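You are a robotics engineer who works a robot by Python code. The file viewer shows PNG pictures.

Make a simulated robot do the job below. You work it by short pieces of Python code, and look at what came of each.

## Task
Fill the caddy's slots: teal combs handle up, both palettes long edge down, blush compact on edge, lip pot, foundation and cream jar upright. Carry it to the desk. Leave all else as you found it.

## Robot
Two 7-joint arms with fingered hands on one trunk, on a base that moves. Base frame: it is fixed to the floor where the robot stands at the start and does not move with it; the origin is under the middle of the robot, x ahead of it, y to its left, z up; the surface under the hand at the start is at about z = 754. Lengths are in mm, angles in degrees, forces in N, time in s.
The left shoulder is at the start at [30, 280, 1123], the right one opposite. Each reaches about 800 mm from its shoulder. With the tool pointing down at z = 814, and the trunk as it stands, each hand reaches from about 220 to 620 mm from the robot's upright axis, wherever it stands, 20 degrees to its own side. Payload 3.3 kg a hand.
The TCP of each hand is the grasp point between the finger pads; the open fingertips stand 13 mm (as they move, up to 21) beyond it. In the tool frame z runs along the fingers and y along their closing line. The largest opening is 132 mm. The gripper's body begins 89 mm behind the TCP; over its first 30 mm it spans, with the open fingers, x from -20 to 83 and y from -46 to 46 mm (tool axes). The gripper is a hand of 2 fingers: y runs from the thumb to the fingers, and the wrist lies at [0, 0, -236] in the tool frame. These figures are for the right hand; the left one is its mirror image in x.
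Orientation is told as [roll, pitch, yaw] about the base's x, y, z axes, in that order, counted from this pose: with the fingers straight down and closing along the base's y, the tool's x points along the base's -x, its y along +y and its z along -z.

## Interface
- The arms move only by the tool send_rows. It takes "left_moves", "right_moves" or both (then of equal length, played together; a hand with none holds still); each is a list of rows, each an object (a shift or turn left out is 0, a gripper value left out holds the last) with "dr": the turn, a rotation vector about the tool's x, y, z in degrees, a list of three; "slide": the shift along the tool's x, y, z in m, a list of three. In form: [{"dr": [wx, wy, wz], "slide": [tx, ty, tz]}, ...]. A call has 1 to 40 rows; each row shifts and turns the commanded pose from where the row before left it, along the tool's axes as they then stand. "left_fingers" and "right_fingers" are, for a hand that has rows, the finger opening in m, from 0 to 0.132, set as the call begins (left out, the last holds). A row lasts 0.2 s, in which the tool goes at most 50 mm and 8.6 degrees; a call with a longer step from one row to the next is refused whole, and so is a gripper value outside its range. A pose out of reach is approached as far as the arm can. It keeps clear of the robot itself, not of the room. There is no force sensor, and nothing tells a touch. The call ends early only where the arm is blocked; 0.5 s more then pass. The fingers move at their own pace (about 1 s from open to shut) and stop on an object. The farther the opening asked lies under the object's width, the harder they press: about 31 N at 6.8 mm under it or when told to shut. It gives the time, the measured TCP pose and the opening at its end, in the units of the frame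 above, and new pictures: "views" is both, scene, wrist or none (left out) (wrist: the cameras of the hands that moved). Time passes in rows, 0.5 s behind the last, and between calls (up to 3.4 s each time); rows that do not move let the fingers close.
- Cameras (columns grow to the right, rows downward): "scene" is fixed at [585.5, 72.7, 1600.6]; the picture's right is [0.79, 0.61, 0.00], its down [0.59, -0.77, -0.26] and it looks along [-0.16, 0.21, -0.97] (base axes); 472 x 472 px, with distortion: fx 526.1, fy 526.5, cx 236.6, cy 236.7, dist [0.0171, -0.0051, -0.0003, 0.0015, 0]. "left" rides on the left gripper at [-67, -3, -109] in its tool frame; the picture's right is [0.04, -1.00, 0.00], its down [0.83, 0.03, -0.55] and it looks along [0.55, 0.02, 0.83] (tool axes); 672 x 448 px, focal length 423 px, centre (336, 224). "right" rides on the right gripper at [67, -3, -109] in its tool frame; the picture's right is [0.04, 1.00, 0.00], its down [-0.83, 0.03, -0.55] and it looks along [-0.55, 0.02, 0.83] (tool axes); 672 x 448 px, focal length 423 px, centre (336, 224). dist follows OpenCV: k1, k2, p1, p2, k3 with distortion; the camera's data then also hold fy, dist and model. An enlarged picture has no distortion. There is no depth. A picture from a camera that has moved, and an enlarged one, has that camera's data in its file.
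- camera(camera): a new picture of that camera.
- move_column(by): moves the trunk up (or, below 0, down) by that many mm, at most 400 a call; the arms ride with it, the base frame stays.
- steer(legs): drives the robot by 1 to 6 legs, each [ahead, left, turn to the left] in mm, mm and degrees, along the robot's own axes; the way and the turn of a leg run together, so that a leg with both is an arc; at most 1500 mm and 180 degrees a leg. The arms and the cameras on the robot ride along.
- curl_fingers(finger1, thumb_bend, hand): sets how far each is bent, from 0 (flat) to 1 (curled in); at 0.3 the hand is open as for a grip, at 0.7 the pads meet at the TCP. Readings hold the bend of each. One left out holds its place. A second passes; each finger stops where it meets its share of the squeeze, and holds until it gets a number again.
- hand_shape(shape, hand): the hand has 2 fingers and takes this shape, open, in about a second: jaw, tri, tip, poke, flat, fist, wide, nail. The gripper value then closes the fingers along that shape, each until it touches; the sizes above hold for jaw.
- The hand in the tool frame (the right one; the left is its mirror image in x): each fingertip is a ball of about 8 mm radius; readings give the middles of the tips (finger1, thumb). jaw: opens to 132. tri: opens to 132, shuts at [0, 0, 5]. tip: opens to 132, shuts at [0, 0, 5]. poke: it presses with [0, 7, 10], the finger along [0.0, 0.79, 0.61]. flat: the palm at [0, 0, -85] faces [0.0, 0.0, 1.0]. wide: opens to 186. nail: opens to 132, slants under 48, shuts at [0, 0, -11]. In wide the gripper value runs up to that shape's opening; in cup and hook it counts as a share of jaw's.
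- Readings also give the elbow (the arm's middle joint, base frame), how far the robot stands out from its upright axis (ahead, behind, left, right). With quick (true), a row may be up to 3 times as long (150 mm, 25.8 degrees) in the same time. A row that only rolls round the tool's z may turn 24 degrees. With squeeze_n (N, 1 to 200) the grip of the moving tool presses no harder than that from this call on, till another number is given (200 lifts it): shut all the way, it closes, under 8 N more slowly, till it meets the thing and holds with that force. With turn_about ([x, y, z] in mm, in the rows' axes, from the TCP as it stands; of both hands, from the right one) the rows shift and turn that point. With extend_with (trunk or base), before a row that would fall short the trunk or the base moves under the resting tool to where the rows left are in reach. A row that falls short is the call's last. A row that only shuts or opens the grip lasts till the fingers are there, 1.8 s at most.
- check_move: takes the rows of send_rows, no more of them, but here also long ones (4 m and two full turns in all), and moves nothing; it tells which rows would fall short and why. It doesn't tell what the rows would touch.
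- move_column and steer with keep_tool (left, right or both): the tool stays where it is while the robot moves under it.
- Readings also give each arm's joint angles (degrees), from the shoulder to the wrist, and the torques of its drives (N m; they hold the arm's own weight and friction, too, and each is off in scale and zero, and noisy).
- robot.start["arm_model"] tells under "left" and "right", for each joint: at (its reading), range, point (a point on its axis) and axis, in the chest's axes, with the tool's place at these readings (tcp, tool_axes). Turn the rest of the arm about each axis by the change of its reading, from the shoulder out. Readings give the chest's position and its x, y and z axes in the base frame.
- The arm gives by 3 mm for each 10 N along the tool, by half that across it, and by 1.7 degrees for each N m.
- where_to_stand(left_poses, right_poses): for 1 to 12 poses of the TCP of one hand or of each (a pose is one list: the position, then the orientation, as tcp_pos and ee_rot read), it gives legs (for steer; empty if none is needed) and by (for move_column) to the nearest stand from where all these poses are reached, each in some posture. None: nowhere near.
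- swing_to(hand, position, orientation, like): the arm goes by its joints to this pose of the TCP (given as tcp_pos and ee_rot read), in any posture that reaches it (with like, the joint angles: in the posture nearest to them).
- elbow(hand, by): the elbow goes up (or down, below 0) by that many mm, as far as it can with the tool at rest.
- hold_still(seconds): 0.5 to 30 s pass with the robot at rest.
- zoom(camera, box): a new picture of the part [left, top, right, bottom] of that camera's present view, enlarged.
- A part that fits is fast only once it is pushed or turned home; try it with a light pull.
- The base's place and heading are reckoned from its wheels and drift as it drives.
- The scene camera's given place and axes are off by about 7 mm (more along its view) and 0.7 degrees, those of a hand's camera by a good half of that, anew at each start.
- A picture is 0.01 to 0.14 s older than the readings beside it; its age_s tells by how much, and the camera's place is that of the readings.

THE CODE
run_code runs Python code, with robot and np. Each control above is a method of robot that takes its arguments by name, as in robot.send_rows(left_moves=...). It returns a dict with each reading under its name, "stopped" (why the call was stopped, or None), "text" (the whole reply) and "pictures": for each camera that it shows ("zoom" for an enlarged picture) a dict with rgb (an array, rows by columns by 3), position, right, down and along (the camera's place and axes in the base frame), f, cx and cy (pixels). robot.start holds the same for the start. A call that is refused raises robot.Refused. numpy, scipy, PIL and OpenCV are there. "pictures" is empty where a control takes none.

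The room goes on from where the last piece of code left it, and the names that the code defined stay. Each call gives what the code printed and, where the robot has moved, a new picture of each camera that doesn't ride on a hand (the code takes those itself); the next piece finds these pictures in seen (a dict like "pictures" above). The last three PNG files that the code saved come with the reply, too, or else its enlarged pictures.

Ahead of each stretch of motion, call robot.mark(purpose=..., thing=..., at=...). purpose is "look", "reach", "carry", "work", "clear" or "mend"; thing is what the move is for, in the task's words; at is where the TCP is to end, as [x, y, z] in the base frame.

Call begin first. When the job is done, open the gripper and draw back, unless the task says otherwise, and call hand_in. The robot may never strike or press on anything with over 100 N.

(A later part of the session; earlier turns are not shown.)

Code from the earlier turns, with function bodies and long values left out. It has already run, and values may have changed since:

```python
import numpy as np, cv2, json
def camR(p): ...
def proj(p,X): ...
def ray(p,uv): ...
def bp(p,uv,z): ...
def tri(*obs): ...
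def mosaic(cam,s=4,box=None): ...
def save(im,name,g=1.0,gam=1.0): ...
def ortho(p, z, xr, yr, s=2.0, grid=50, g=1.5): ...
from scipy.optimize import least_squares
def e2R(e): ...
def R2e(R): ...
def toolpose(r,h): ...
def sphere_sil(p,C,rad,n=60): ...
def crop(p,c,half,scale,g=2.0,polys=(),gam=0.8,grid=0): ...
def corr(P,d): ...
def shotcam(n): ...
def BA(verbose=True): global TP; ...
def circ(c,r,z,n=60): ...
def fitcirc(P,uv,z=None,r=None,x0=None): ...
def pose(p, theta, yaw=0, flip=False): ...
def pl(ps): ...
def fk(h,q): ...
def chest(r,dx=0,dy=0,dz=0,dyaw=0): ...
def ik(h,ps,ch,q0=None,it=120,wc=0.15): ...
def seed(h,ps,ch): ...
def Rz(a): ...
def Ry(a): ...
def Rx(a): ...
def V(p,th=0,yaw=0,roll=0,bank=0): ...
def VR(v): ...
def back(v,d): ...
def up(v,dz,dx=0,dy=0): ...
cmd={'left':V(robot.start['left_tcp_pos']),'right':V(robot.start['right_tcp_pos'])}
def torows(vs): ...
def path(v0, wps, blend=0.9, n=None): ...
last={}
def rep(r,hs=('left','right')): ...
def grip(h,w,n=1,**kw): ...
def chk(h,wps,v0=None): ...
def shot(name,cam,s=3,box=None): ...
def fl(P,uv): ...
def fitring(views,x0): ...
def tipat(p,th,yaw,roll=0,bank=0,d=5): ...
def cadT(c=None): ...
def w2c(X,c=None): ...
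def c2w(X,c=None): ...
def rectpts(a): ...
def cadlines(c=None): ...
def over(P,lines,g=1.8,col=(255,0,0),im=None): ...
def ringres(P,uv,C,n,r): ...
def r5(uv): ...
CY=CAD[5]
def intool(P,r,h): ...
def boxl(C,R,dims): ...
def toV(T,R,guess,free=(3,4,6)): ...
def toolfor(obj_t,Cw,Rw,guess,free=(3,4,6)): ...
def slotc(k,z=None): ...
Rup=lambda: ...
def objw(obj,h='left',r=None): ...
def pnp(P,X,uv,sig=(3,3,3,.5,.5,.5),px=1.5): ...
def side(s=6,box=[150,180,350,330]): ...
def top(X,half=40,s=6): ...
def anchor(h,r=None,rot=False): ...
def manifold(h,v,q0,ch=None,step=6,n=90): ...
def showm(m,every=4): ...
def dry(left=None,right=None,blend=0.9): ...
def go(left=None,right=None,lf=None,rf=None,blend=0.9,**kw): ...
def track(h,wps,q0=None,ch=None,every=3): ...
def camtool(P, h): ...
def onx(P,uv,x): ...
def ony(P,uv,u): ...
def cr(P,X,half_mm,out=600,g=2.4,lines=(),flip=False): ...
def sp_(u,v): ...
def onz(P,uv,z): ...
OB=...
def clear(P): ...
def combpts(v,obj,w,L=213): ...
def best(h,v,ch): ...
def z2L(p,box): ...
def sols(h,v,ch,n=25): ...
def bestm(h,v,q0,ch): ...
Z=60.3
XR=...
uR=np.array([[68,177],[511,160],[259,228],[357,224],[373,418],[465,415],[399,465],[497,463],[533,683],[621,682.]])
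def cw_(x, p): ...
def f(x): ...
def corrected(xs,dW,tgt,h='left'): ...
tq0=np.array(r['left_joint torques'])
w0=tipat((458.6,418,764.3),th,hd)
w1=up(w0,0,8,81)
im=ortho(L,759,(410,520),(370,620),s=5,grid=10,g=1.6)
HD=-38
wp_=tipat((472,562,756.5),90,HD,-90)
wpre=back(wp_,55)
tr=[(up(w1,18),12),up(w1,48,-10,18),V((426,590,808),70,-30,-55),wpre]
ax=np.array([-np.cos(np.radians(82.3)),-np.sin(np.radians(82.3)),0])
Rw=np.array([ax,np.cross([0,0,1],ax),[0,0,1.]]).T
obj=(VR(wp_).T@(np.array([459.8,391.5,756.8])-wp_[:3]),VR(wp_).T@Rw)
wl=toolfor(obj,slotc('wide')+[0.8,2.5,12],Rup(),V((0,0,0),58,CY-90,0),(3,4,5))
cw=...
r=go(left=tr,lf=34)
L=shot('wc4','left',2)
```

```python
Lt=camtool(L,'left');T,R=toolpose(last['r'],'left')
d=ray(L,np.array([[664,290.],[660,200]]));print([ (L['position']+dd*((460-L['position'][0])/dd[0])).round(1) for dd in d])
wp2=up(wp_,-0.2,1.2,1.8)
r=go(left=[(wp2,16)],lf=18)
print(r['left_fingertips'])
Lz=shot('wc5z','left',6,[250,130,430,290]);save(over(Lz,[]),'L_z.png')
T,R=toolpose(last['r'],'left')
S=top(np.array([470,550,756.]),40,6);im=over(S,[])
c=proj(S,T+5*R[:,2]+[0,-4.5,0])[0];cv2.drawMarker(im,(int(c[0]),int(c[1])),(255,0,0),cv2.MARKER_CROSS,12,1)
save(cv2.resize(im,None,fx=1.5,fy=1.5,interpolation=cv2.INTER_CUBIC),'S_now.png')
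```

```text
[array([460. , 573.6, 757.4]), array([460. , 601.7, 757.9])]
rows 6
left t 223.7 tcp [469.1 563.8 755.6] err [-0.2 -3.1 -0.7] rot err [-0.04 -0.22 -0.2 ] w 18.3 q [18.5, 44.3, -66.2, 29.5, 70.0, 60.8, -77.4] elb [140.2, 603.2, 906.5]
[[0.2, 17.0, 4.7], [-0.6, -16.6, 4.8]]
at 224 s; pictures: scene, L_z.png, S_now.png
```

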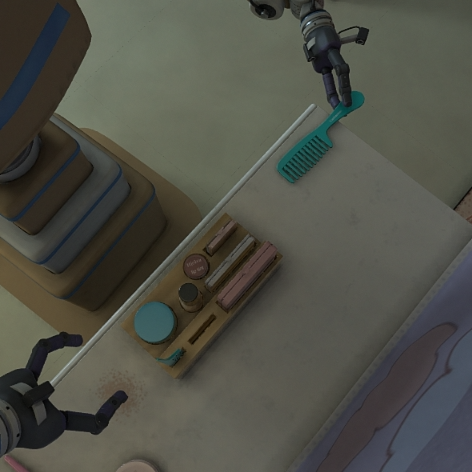

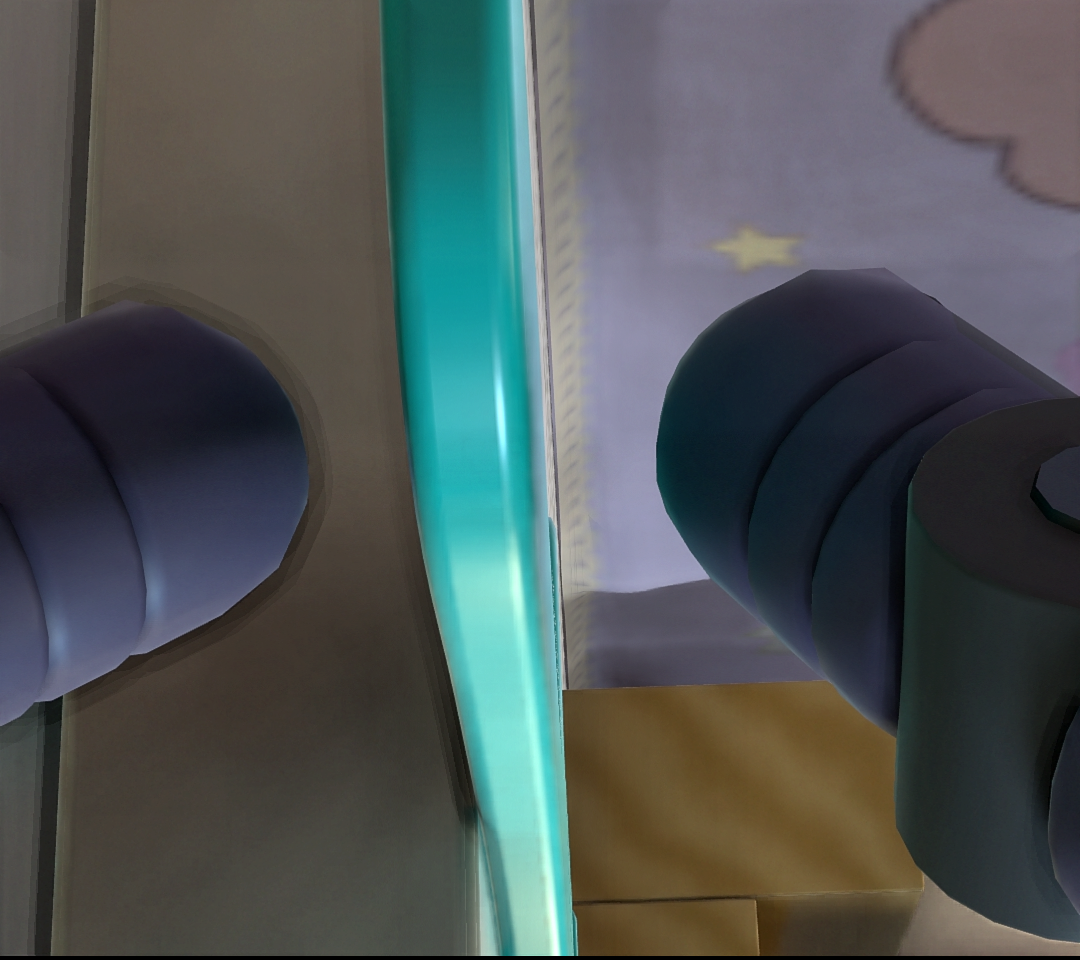

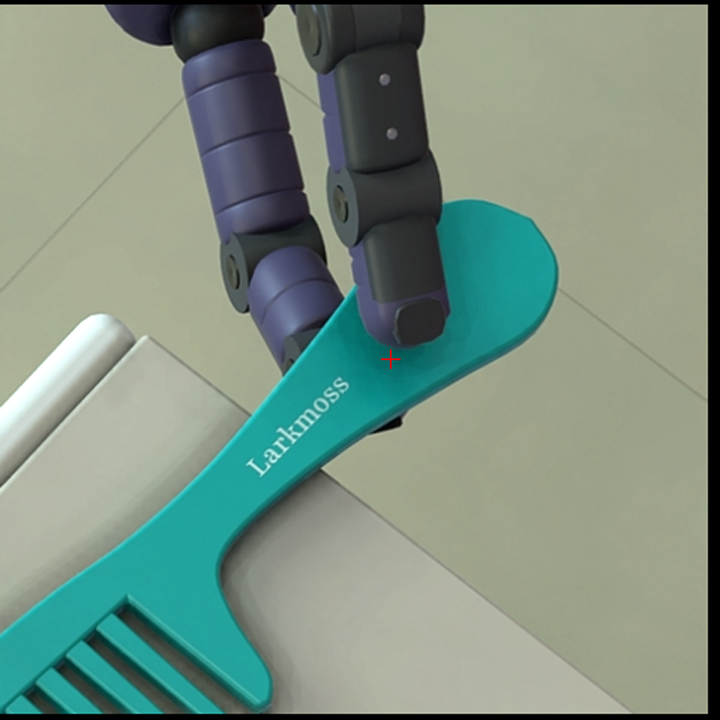

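```python
r=grip('left',0,n=3,squeeze_n=28)
T,R=toolpose(last['r'],'left')
obj=(R.T@(np.array([459.8,391.5,756.5])-T),R.T@Rw);print(obj[0])
anchor('left')
OB['tailc']=(96,112,8,42,220)
wl=toolfor(obj,slotc('wide')+[0.8,3.0,12],Rup(),V((0,0,0),58,CY-90,0),(3,4,5));print(wl)
cw=[up(cmd['left'],32,3,-15),V((510,490,905),85,-48,-63),V((538,335,1055),72,-72,-25),V((526,185,1072),61,-90,-3),up(wl,52,2,8),up(wl,13)]
PP=path(cmd['left'],cw);cl=[clear(combpts(v,obj,50)) for v in PP];print(len(PP),cl);print([round(combpts(v,obj,50)[:,2].min()-754.7) for v in PP])
print(dry(left=cw+[up(wl,-65)]))
Lz=shot('wc6z','left',6,[250,130,430,330]);save(over(Lz,[]),'L_z.png')
```

```text
left t 225.3 tcp [468.9 564.  755.7] err [-0.4 -2.9 -0.6] rot err [-0.06 -0.08 -0.2 ] w 3.4 q [18.5, 44.3, -66.3, 29.5, 70.1, 60.8, -77.4] elb [140.7, 600.2, 908.5]
[[0.0, 8.4, 3.6], [0.7, -6.9, 3.0]] [0.7, 0.7]
[141.18783047  -0.62629646  99.52539515]
[ 5.16761020e+02  1.12461021e+02  9.99151901e+02  5.95000514e+01
 -9.46146185e+01 -5.89044494e-02  0.00000000e+00]
22 [('high', 129), ('high', 125), ('high', 112), ('high', 97), ('high', 85), ('high', 75), ('high', 66), ('high', 58), ('big', 48), ('big', 37), ('big', 29), ('big', 28), ('big', 36), ('big', 41), ('big', 40), ('big', 37), ('big', 34), ('big', 34), ('big', 28), ('big', 11), ('big', 14), ('tailc', 16)]
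[2, 11, 31, 45, 55, 65, 75, 83, 91, 100, 110, 122, 134, 141, 141, 141, 142, 142, 137, 119, 96, 85]
True
at 225 s; pictures: scene, L_z.png
```

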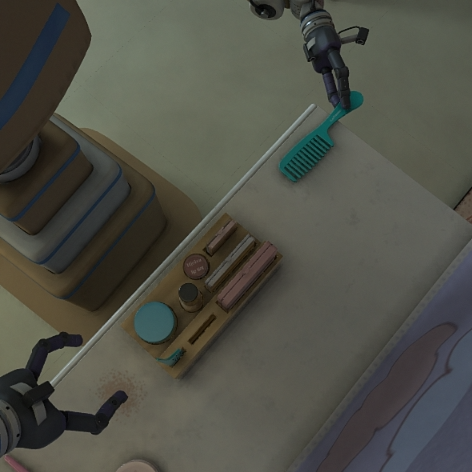

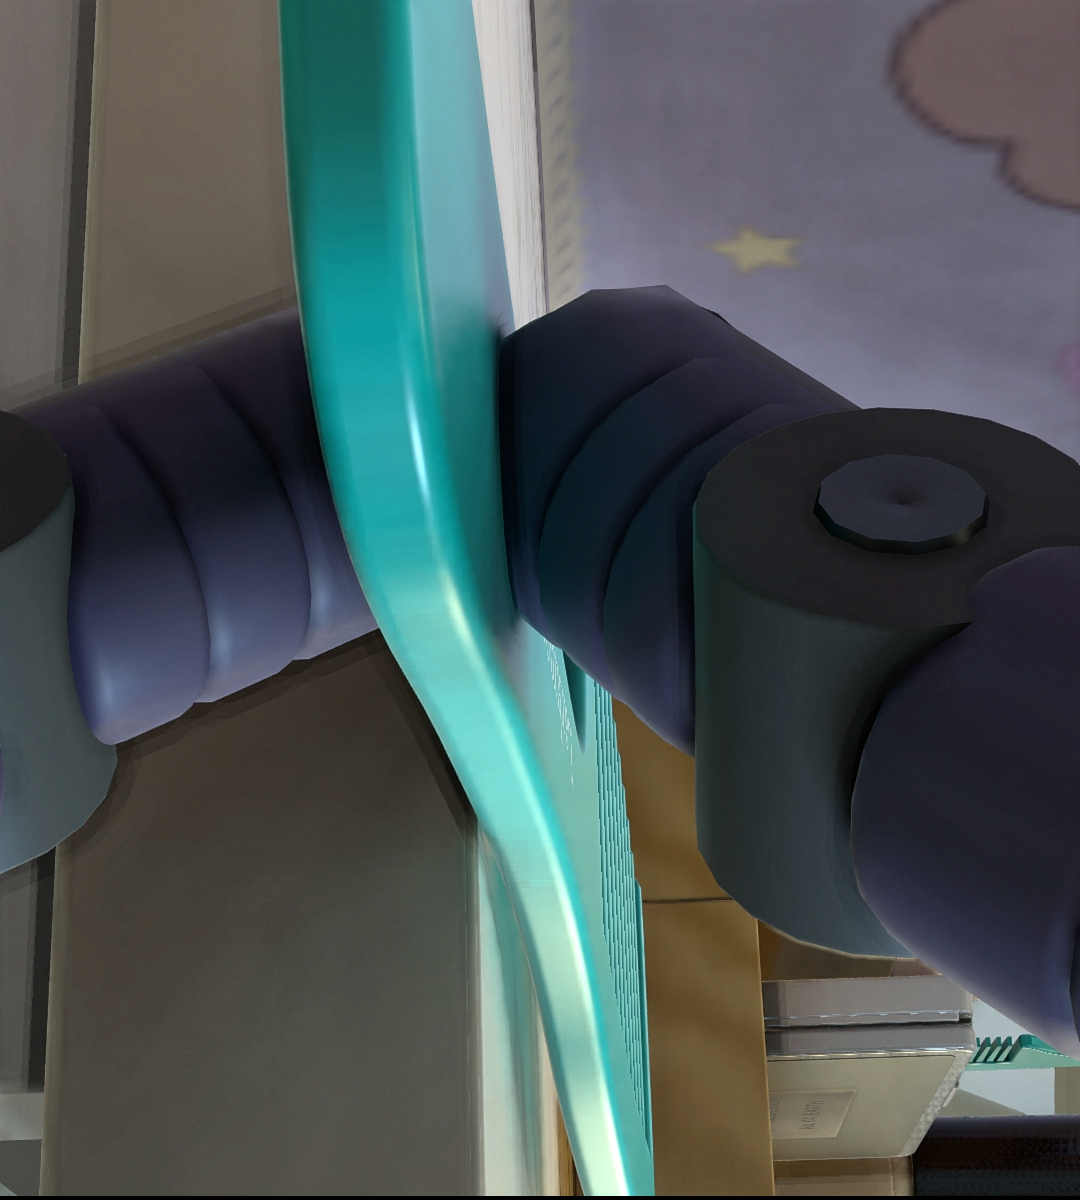

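```python
cw=[up(cmd['left'],32,3,-15),V((510,490,905),85,-48,-63),V((538,335,1055),72,-72,-25),V((526,190,1072),61,-90,-3),up(wl,58,2,2)]
robot.mark(purpose='carry',thing='wide comb',at=list(wl[:3]))
r=go(left=cw);print(r['left_fingertips'])
L=shot('wh1','left',2);save(over(L,[]),'L_now.png')
Rr=shot('wh1r','right',2);save(over(Rr,[])[::-1,::-1],'R_now.png')
```

```text
rows 20
left t 230.5 tcp [ 517.3  114.8 1056.8] err [-1.5  0.3 -0.4] rot err [-0.1   0.06  0.11] w 3.3 q [117.0, 20.9, -117.4, 76.9, -5.0, 46.9, -173.5] elb [329.8, 495.5, 1224.7]
[[0.0, 8.4, 3.6], [-0.1, -6.7, 2.8]]
at 230 s; pictures: scene, L_now.png, R_now.png
```

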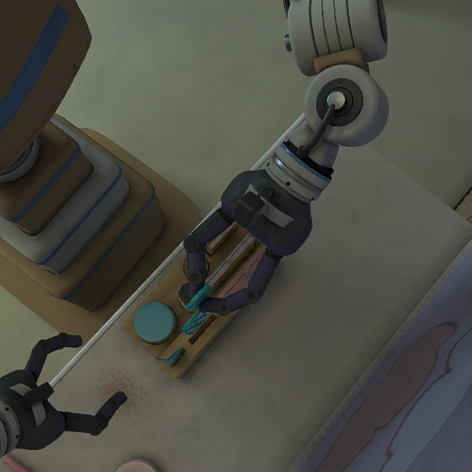

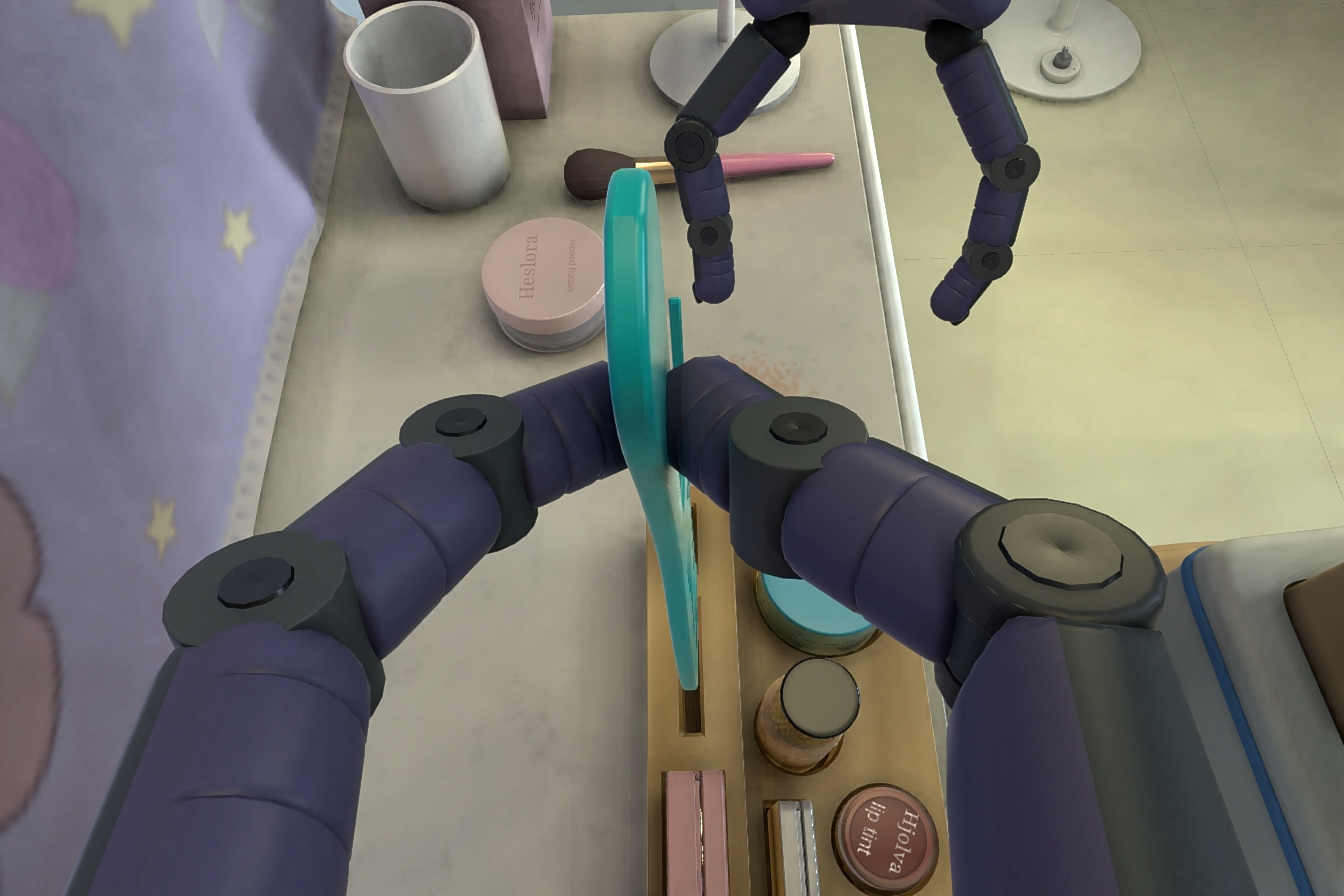

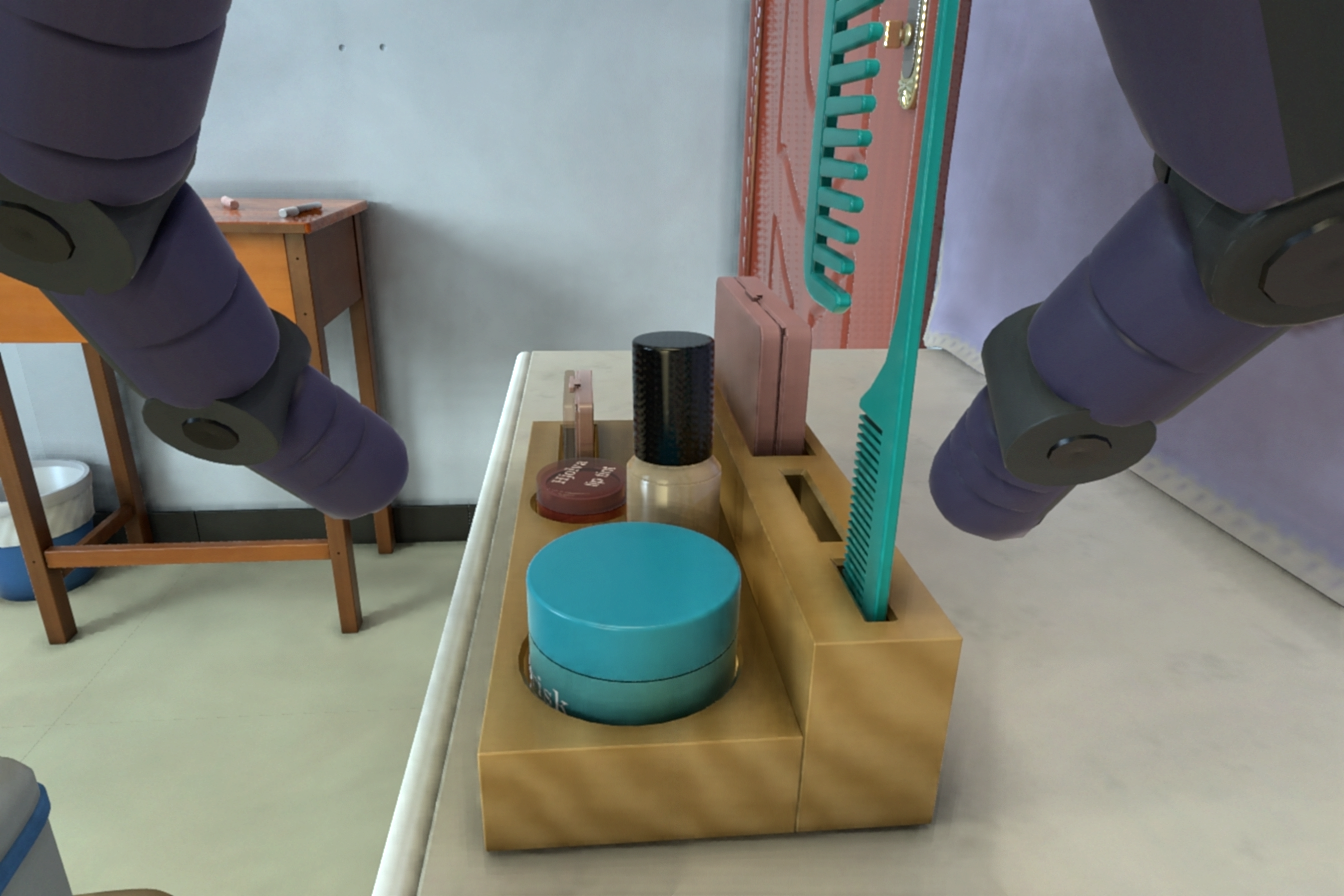

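```python
hd0=np.radians(81.4);A_=np.array([np.cos(hd0),np.sin(hd0)]);B_=np.array([-np.sin(hd0),np.cos(hd0)])  # a along the comb, b towards the spine (+u)
def wm(p,c=0): p=np.array(p,float)-[452.5,306.3];return np.c_[np.full(len(p),c),p@B_,p@A_]
outl=[(473.5,308),(467,304.3),(450,307),(440,308.8),(433,314),(431,325),(432.5,345),(437,368),(443,393),(447,408),(452,430),(455,455),(455.5,485),(457,505),(465,515),(476,517.7),(485,513),(489.7,502),(486,488),(478,468),(470,446),(466.2,425),(468,416),(478,410),(488,404),(490,400),(487.8,391),(486.7,374.5),(484.6,358),(481.5,342),(477.7,326),(473.5,308)]
WO=wm(outl);print(WO[:,1].min(),WO[:20,1].max(),WO[:,2].min(),WO[:,2].max())
tips_=wm([(473.5,308),(475.3,318),(477.7,326),(479.7,334),(481.5,342),(483.2,350),(484.6,358),(485.8,366.5),(486.7,374.5)]);print(tips_.round(1));print(WO.round(1)[:12])
Lz=shot('wh1z','left',6,[290,240,410,400]);save(over(Lz,[]),'L_z.png')
Rz_=shot('wh1rz','right',6,[180,100,300,448]);
im=over(Rz_,[]);save(np.hstack([im[:1044],im[1044:2088]]),'R_z.png');print(im.shape)
```

```text
-24.00810257556914 25.56214541221167 0.1907497178397739 212.53717952426427
[[  0.  -20.5   4.8]
 [  0.  -20.8  15. ]
 [  0.  -22.   23.2]
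 [  0.  -22.8  31.5]
 [  0.  -23.3  39.6]
 [  0.  -23.8  47.8]
 [  0.  -24.   55.9]
 [  0.  -23.9  64.5]
 [  0.  -23.6  72.5]]
[[  0.  -20.5   4.8]
 [  0.  -14.6   0.2]
 [  0.    2.6   0.3]
 [  0.   12.7   0.6]
 [  0.   20.4   4.7]
 [  0.   24.1  15.3]
 [  0.   25.6  35.3]
 [  0.   24.6  58.7]
 [  0.   22.4  84.3]
 [  0.   20.6  99.7]
 [  0.   19.  122.2]
 [  0.   19.8 147.4]]
(2088, 720, 3)
at 230 s; pictures: L_z.png, R_z.png
```

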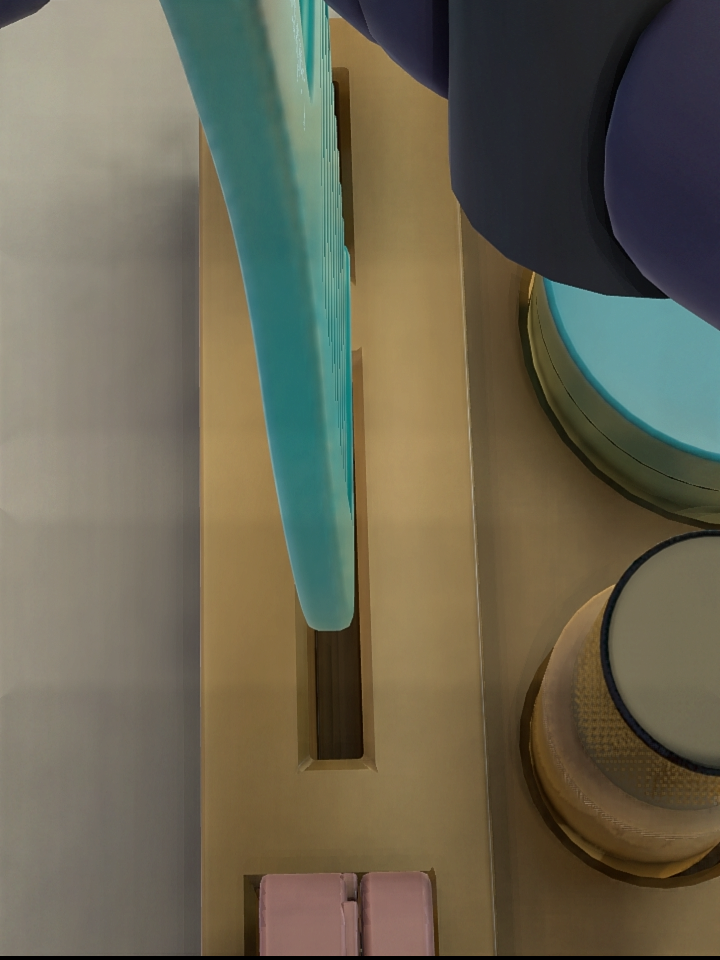

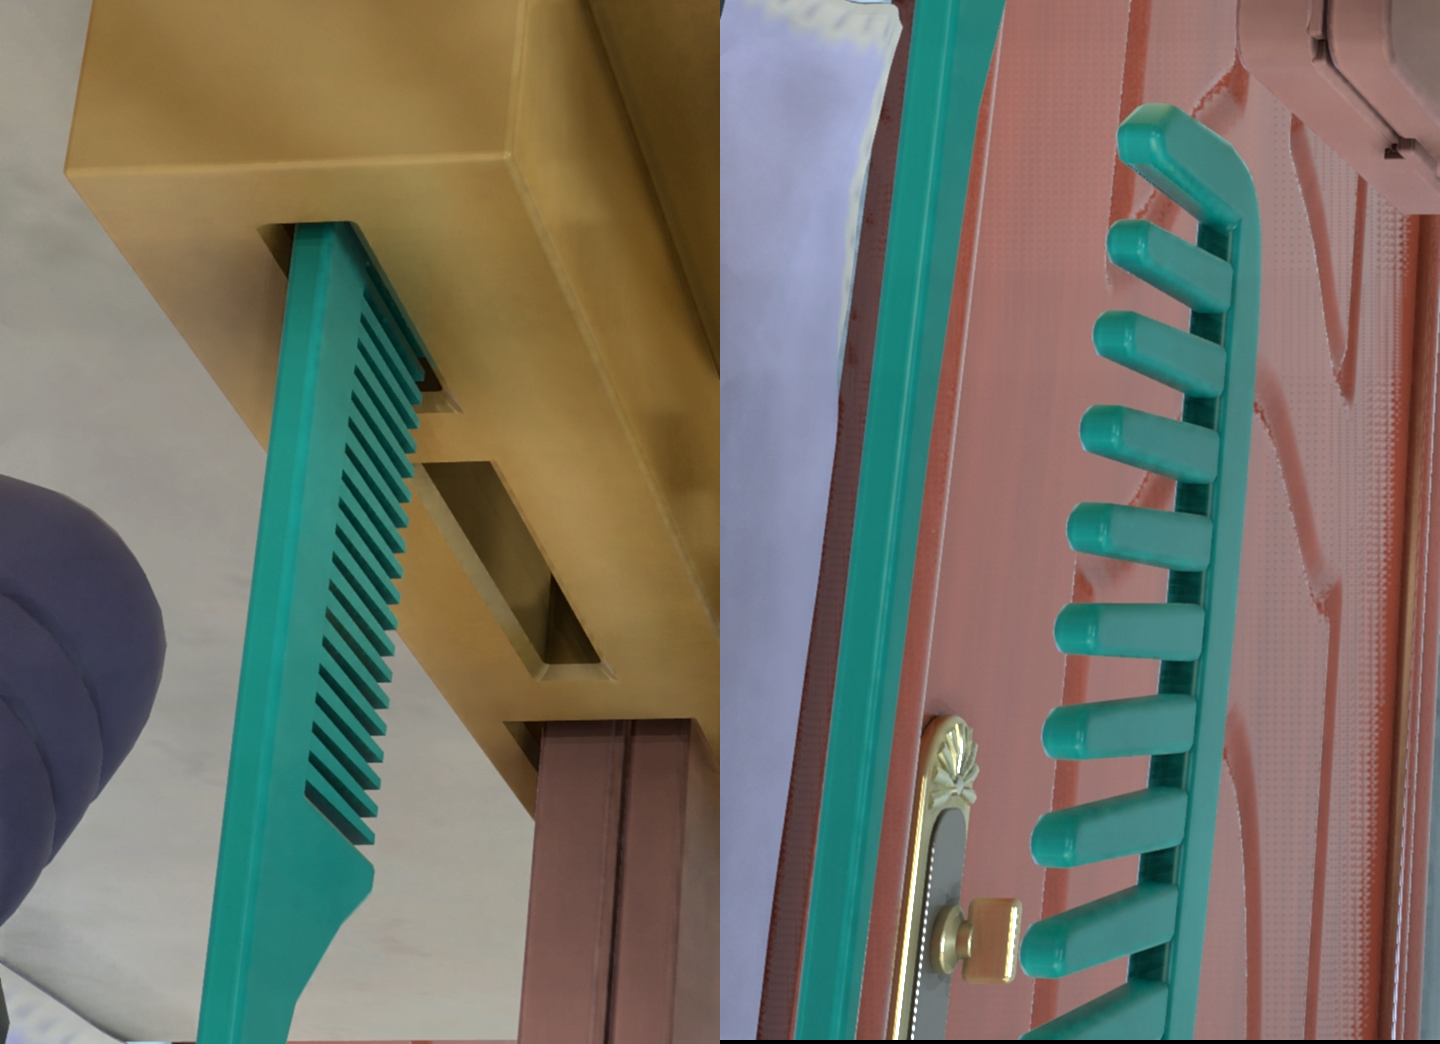

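```python
WO[:,1]-=0.8;tips_[:,1]-=0.8
XL2=c2w(np.array([[97.2,8.4,Z],[96.8,51.35,Z],[106.9,108.1,Z],[96.8,108.1,Z],[114.1,121,Z],[89.4,121,Z]]))
uL=np.array([[350,67],[362,347],[298,771],[378,770],[244,875],[436,868.]])
PL,dl,el=pnp(Lz,XL2,uL,sig=(5,5,5,.25,.25,.25));dW=PL['position']-Lz['position'];print(dl,el,dW.round(1))
PR,dr_,er=pnp(Rz_,XR,uR+[-1.5,-3],sig=(5,5,5,.25,.25,.25));print(er)
T,R=toolpose(last['r'],'left')
oT=np.array([(1137,143),(1123,243),(1109,334),(1095,429),(1083,527),(1069,629),(1057,733),(1045,841),(1035,952)],float)+[-720,1044]
pinm=(obj[1].T@(np.array([0,0.8,3.4])-obj[0]));pinm=np.array([0,pinm[1],-pinm[0]]);print('pin model',pinm)
sp=np.concatenate([np.linspace(a,b,6) for a,b in zip(WO[3:9],WO[4:10])])
def sil(x):
    p=proj(PL,cw_(x,sp));return p[p[:,1].argmax()]
def fw(x,pm=None):
    e=proj(PR,cw_(x,sp+[-2.0,-0.5,0]));e=e[e[:,1].argsort()]
    so=np.array([(1260,230),(1243,500),(1215,850)],float)+[-720,1044]
    pm=np.array([0,abs(pinm[1]),pinm[2]])
    return np.r_[(proj(PR,cw_(x,tips_))-oT).ravel()/4,(np.interp(so[:,1],e[:,1],e[:,0])-so[:,0])/4,(sil(x)-[330,630])/3,(cw_(x,pm[None])[0]-(T+dW+R@np.array([0,0.8,3.4])))/[1,2,2]]
s=least_squares(fw,[101.7,79,130,0,0,0.],loss='soft_l1');print(s.x.round(1),s.fun.round(1));xs=s.x
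ln=[cw_(xs,WO+[c,0,0]) for c in(-2.2,2.2)]
save(over(PL,ln),'L_z.png');im=over(PR,ln);save(im[1044:],'R_z.png')
```

```text
[ 0.34 -2.06  3.1   0.04 -0.11 -0.34] [-0.4 -0.2 -0.4  0.7  0.8 -1.3 -2.4 -2.   1.3  0.4  0.3  3.2] [-0.6 -3.2 -1.9]
[-0.2  0.7 -1.3  0.4 -1.6 -0.8  3.6 -0.6  3.2  0.2  1.8  0.6 -0.9 -0.5
 -0.7 -1.2  2.6  0.7 -3.5  0.2]
pin model [  0.         -11.16393212 170.43753978]
[100.7  81.7 126.6  -0.    0.9  -0.5] [-0.3 -0.9 -0.   1.4 -0.1  1.3  0.2  0.9 -0.1  0.5  0.2 -0.2  0.1 -0.8
  0.1 -0.1 -0.1 -1.2 -0.6  0.1 -1.9  1.4 -0.  -0.6 -0.1 -0.7]
at 230 s; pictures: L_z.png, R_z.png
```

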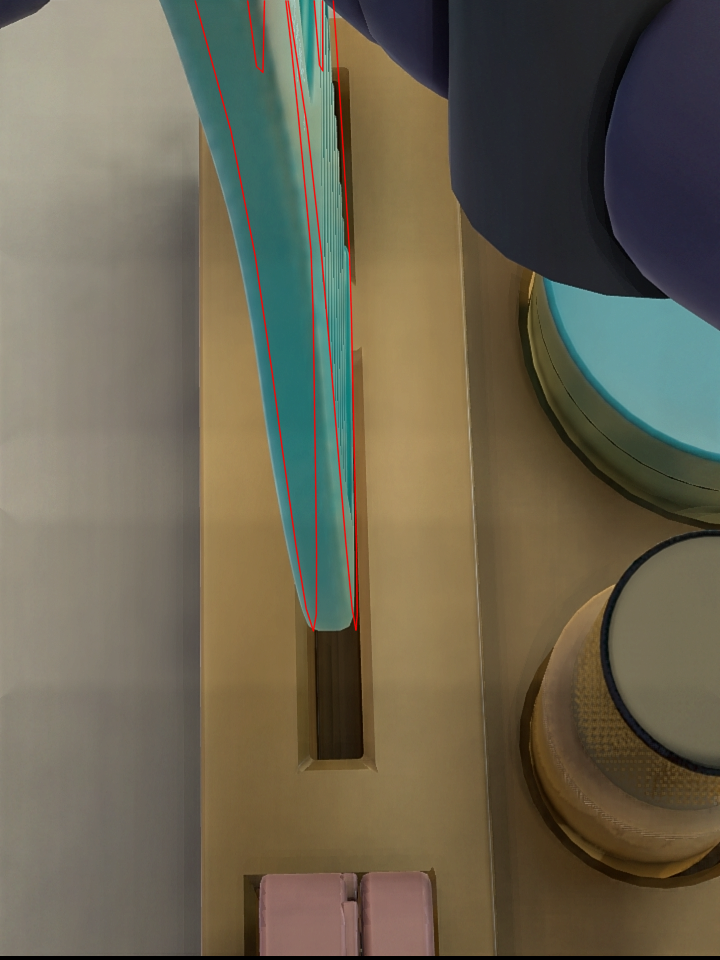

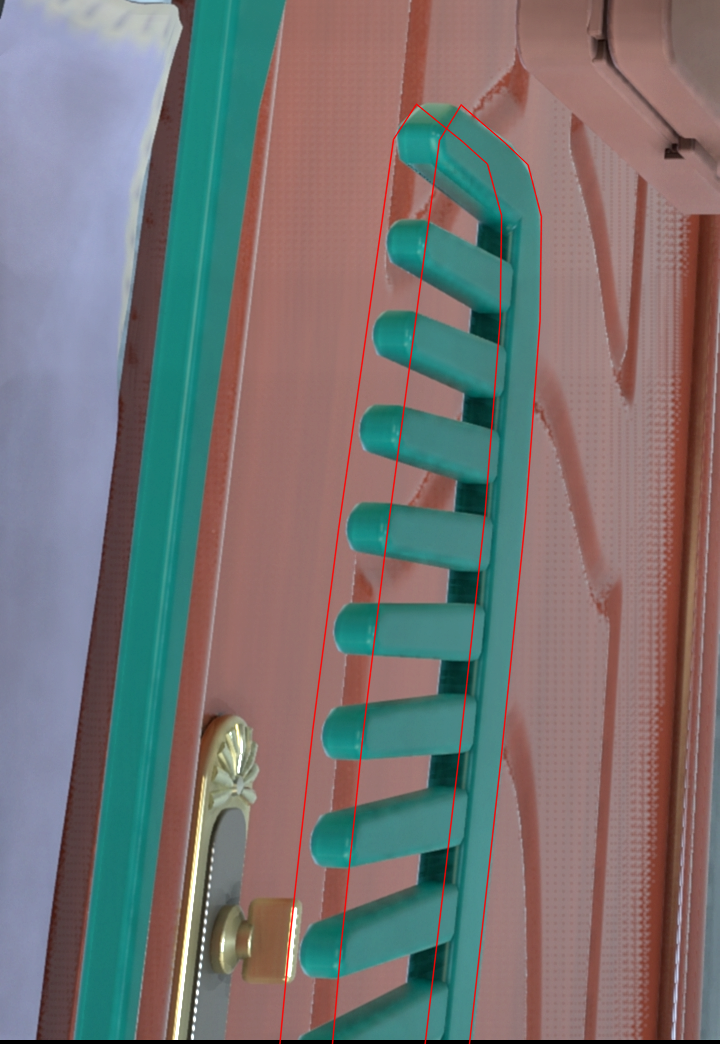

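```python
xs=np.array([100.6,81.7,126.6,0,1.3,-0.9])
anchor('left',rot=True)
h1=corrected(xs,dW,[101.8,79.7,66]);print(cmd['left'].round(1),h1.round(1))
print(dry(left=[(h1,15),(up(h1,-58),12)]))
r=go(left=[(h1,14)])
Lz=shot('wh2z','left',6,[290,240,410,400]);save(over(Lz,[]),'L_z.png')
Rz_=shot('wh2rz','right',6,[180,100,300,448]);
im=over(Rz_,[]);save(np.hstack([im[:1044],im[1044:2088]]),'R_z.png');print(im.shape)
```

```text
[ 5.1730e+02  1.1480e+02  1.0568e+03  5.9600e+01 -9.4500e+01 -1.0000e-01
  0.0000e+00] [514.2 113.  996.2  59.6 -92.9   1.4   0. ]
True
rows 7
left t 232.4 tcp [514.5 114.8 997.1] err [0.3 1.8 0.9] rot err [ 0.18 -0.09 -0.07] w 3.2 q [114.5, 19.7, -127.2, 80.9, 6.0, 39.4, -173.7] elb [338.8, 493.0, 1209.8]
(2088, 720, 3)
at 232 s; pictures: scene, L_z.png, R_z.png
```

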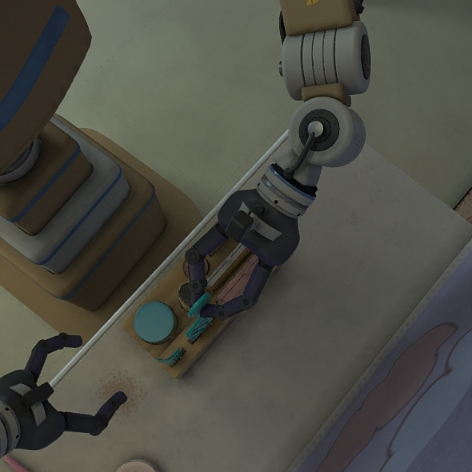

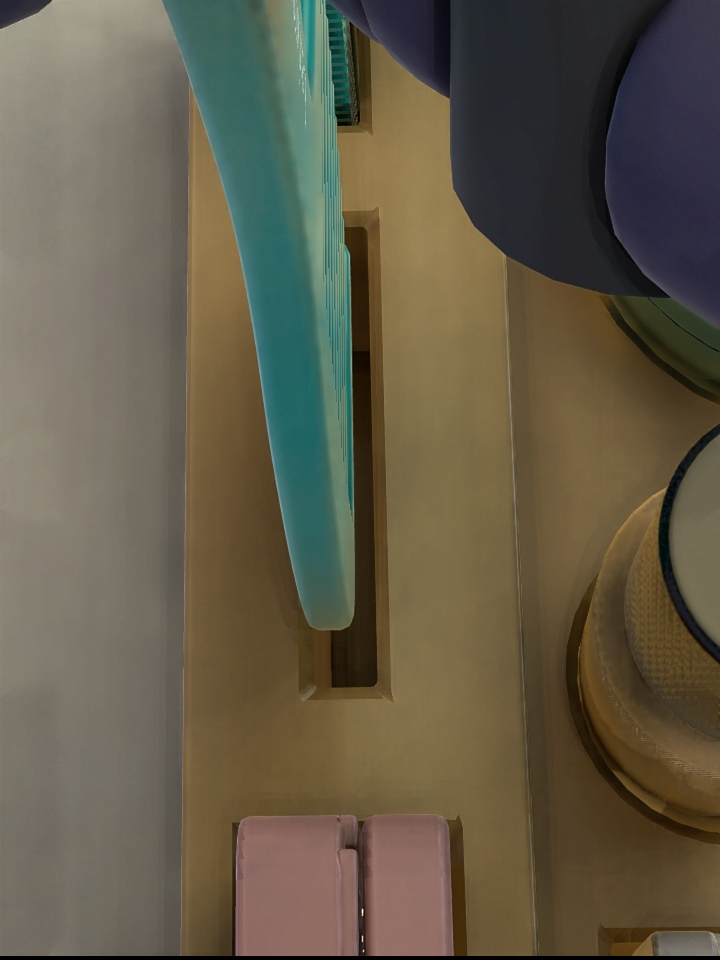

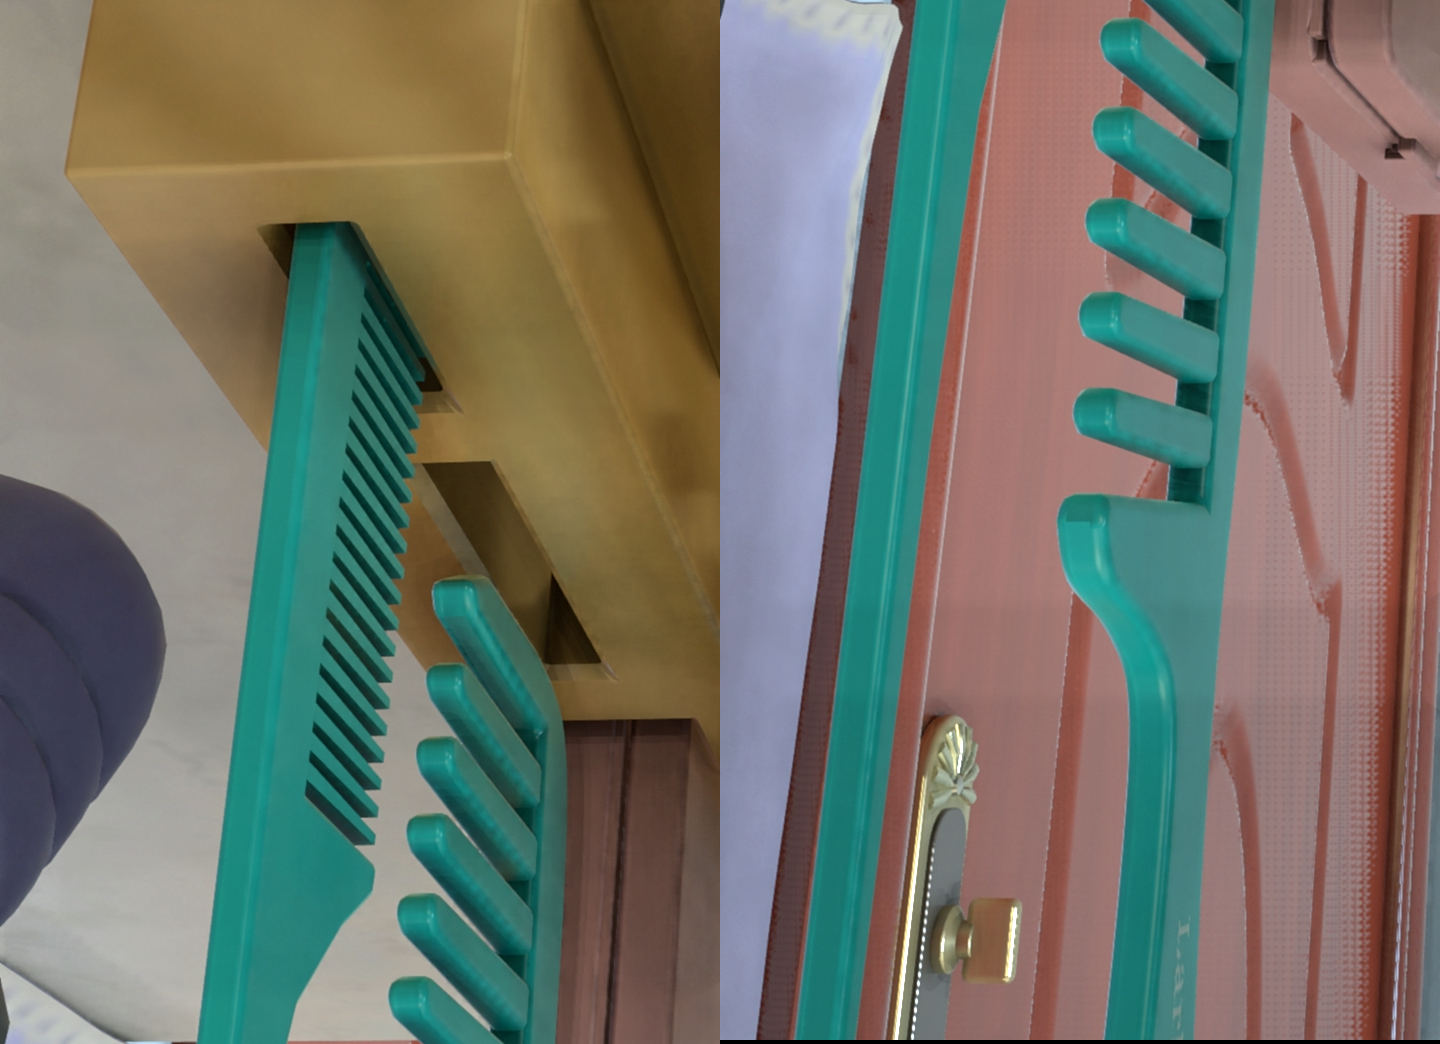

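```python
XL2=c2w(np.array([[97.2,41.8,Z],[96.8,51.35,Z],[106.9,108.1,Z],[96.8,108.1,Z],[114.1,121,Z],[89.4,121,Z]]))
uL=np.array([[373,134],[380,207],[299,700],[394,702],[232,822],[462,817.]])
PL,dl,el=pnp(Lz,XL2,uL,sig=(5,5,5,.25,.25,.4));dW=PL['position']-Lz['position'];print(dl,el,dW.round(1))
PR,dr_,er=pnp(Rz_,XR,uR+[-1,-3],sig=(5,5,5,.25,.25,.25))
T,R=toolpose(last['r'],'left')
oT=np.array([(451,602),(443,684),(432,757),(422,833),(413,912),(405,995),(397,1044+40),(390,1044+129),(383,1044+220)],float)
def fw(x):
    e=proj(PR,cw_(x,sp+[-2.2,-0.5,0]));e=e[e[:,1].argsort()]
    so=np.array([(566,760),(560,1000),(1262-720,1044+150),(1240-720,1044+430)],float)
    pm=np.array([0,abs(pinm[1]),pinm[2]])
    eL=proj(PL,cw_(x,np.concatenate([sp,WO[9:11]])+[2.4,-0.5,0]));eL=eL[np.argmax(eL[:,1]):];eL=eL[eL[:,1].argsort()]
    sl=np.array([(280,500),(252,320),(230,210),(196,110)],float)
    return np.r_[(proj(PR,cw_(x,tips_))-oT).ravel()/4,(np.interp(so[:,1],e[:,1],e[:,0])-so[:,0])/4,(sil(x)-[330,630])/3,(np.interp(sl[:,1],eL[:,1],eL[:,0])-sl[:,0])/5,(proj(PL,cw_(x,np.array([[-2,-20,5.]])))[0]-[348,247])/4,(cw_(x,pm[None])[0]-(T+dW+R@np.array([0,0.8,3.4])))/[2,2,2]]
s=least_squares(fw,[101.7,79,66,0,0,0.],loss='soft_l1');print(s.x.round(1),s.fun.round(1));xs=s.x
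ln=[cw_(xs,WO+[c,0,0]) for c in(-2.4,2.4)]
save(over(PL,ln),'L_z.png');im=over(PR,ln);save(im[400:1600],'R_z.png')
```

```text
[-1.22 -1.8   2.57  0.03 -0.06 -0.31] [ 0.7 -0.6 -1.2  1.   0.3 -1.3 -3.3 -4.7  2.1  0.8  0.2  3.1] [ 1.1 -2.8 -1.5]
[ 1.024e+02  8.060e+01  6.620e+01 -1.000e+00 -1.000e-01 -3.000e-01] [ 0.5 -1.9  0.2  0.6  0.3  0.7  0.3  0.8  0.3  0.8 -0.1  0.5 -0.2 -0.8
 -0.6 -0.1 -0.7 -0.8 -0.  -0.7 -0.3 -1.5  0.5 -0.9 -0.3 -1.2  1.7  8.5
 -0.1  1.8 -0.3  0.7 -1.4]
at 232 s; pictures: L_z.png, R_z.png
```

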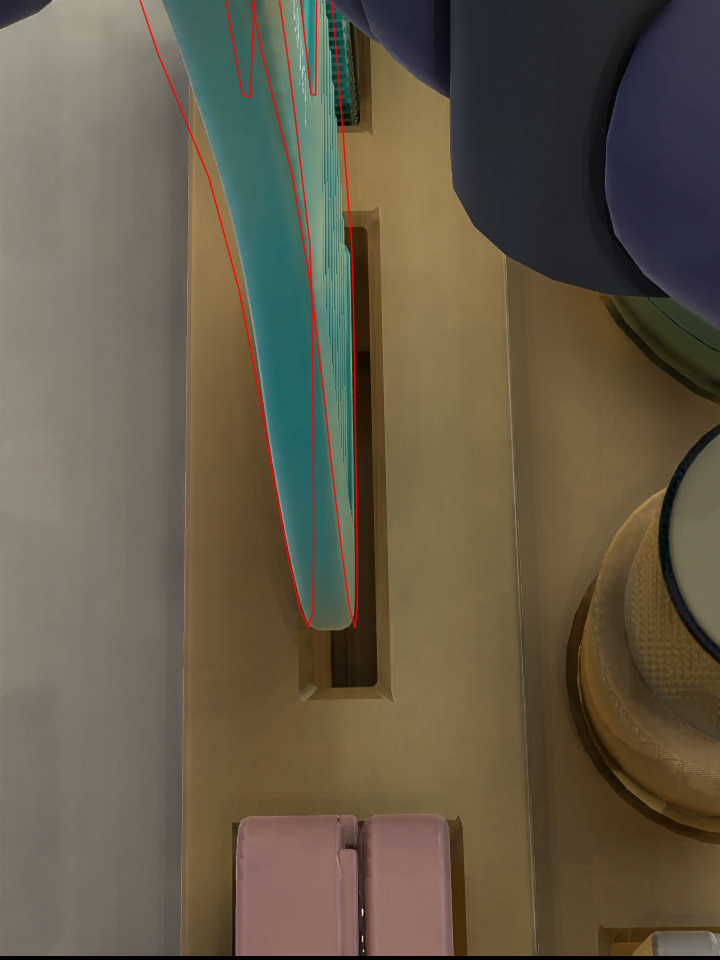

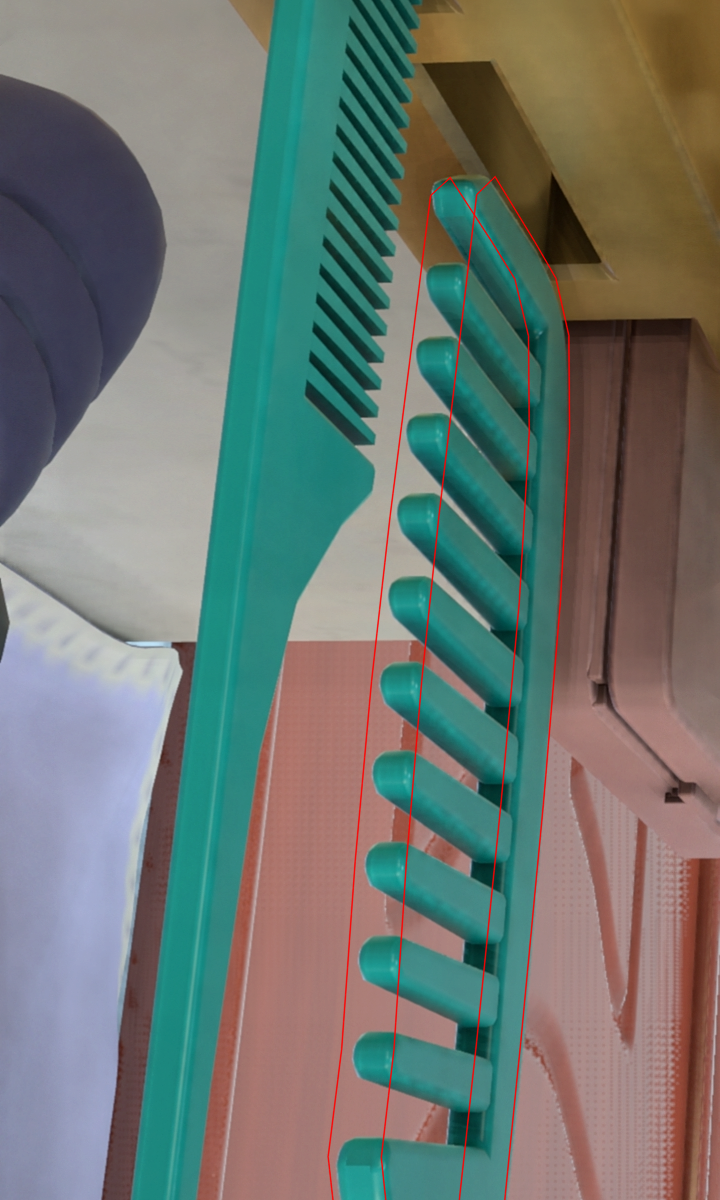

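```python
xs=np.array([102.3,80.6,66.2,-0.8,-0.1,-0.3])
c0=cmd['left'].copy();anchor('left',rot=True)
h2=corrected(xs,dW,[101.8,79.7,64]);h3=up(h2,-22);print(cmd['left'].round(1),h2.round(1))
r=go(left=[(h2,3),(h3,7)],blend=0.5)
Lz=shot('wh3z','left',6,[290,240,410,400]);save(over(Lz,[]),'L_z.png')
Rz_=shot('wh3rz','right',6,[180,100,300,300]);save(over(Rz_,[]),'R_z.png')
```

```text
[514.5 114.8 997.1  59.4 -92.9   1.5   0. ] [514.  111.5 995.1  58.6 -92.6   1.4   0. ]
rows 6
left t 233.9 tcp [513.4 111.8 972.5] err [-0.6  0.3 -0.6] rot err [-0.   -0.06 -0.29] w 3.2 q [113.0, 17.9, -130.5, 80.5, 9.0, 37.5, -173.7] elb [337.5, 482.7, 1201.2]
at 234 s; pictures: scene, L_z.png, R_z.png
```

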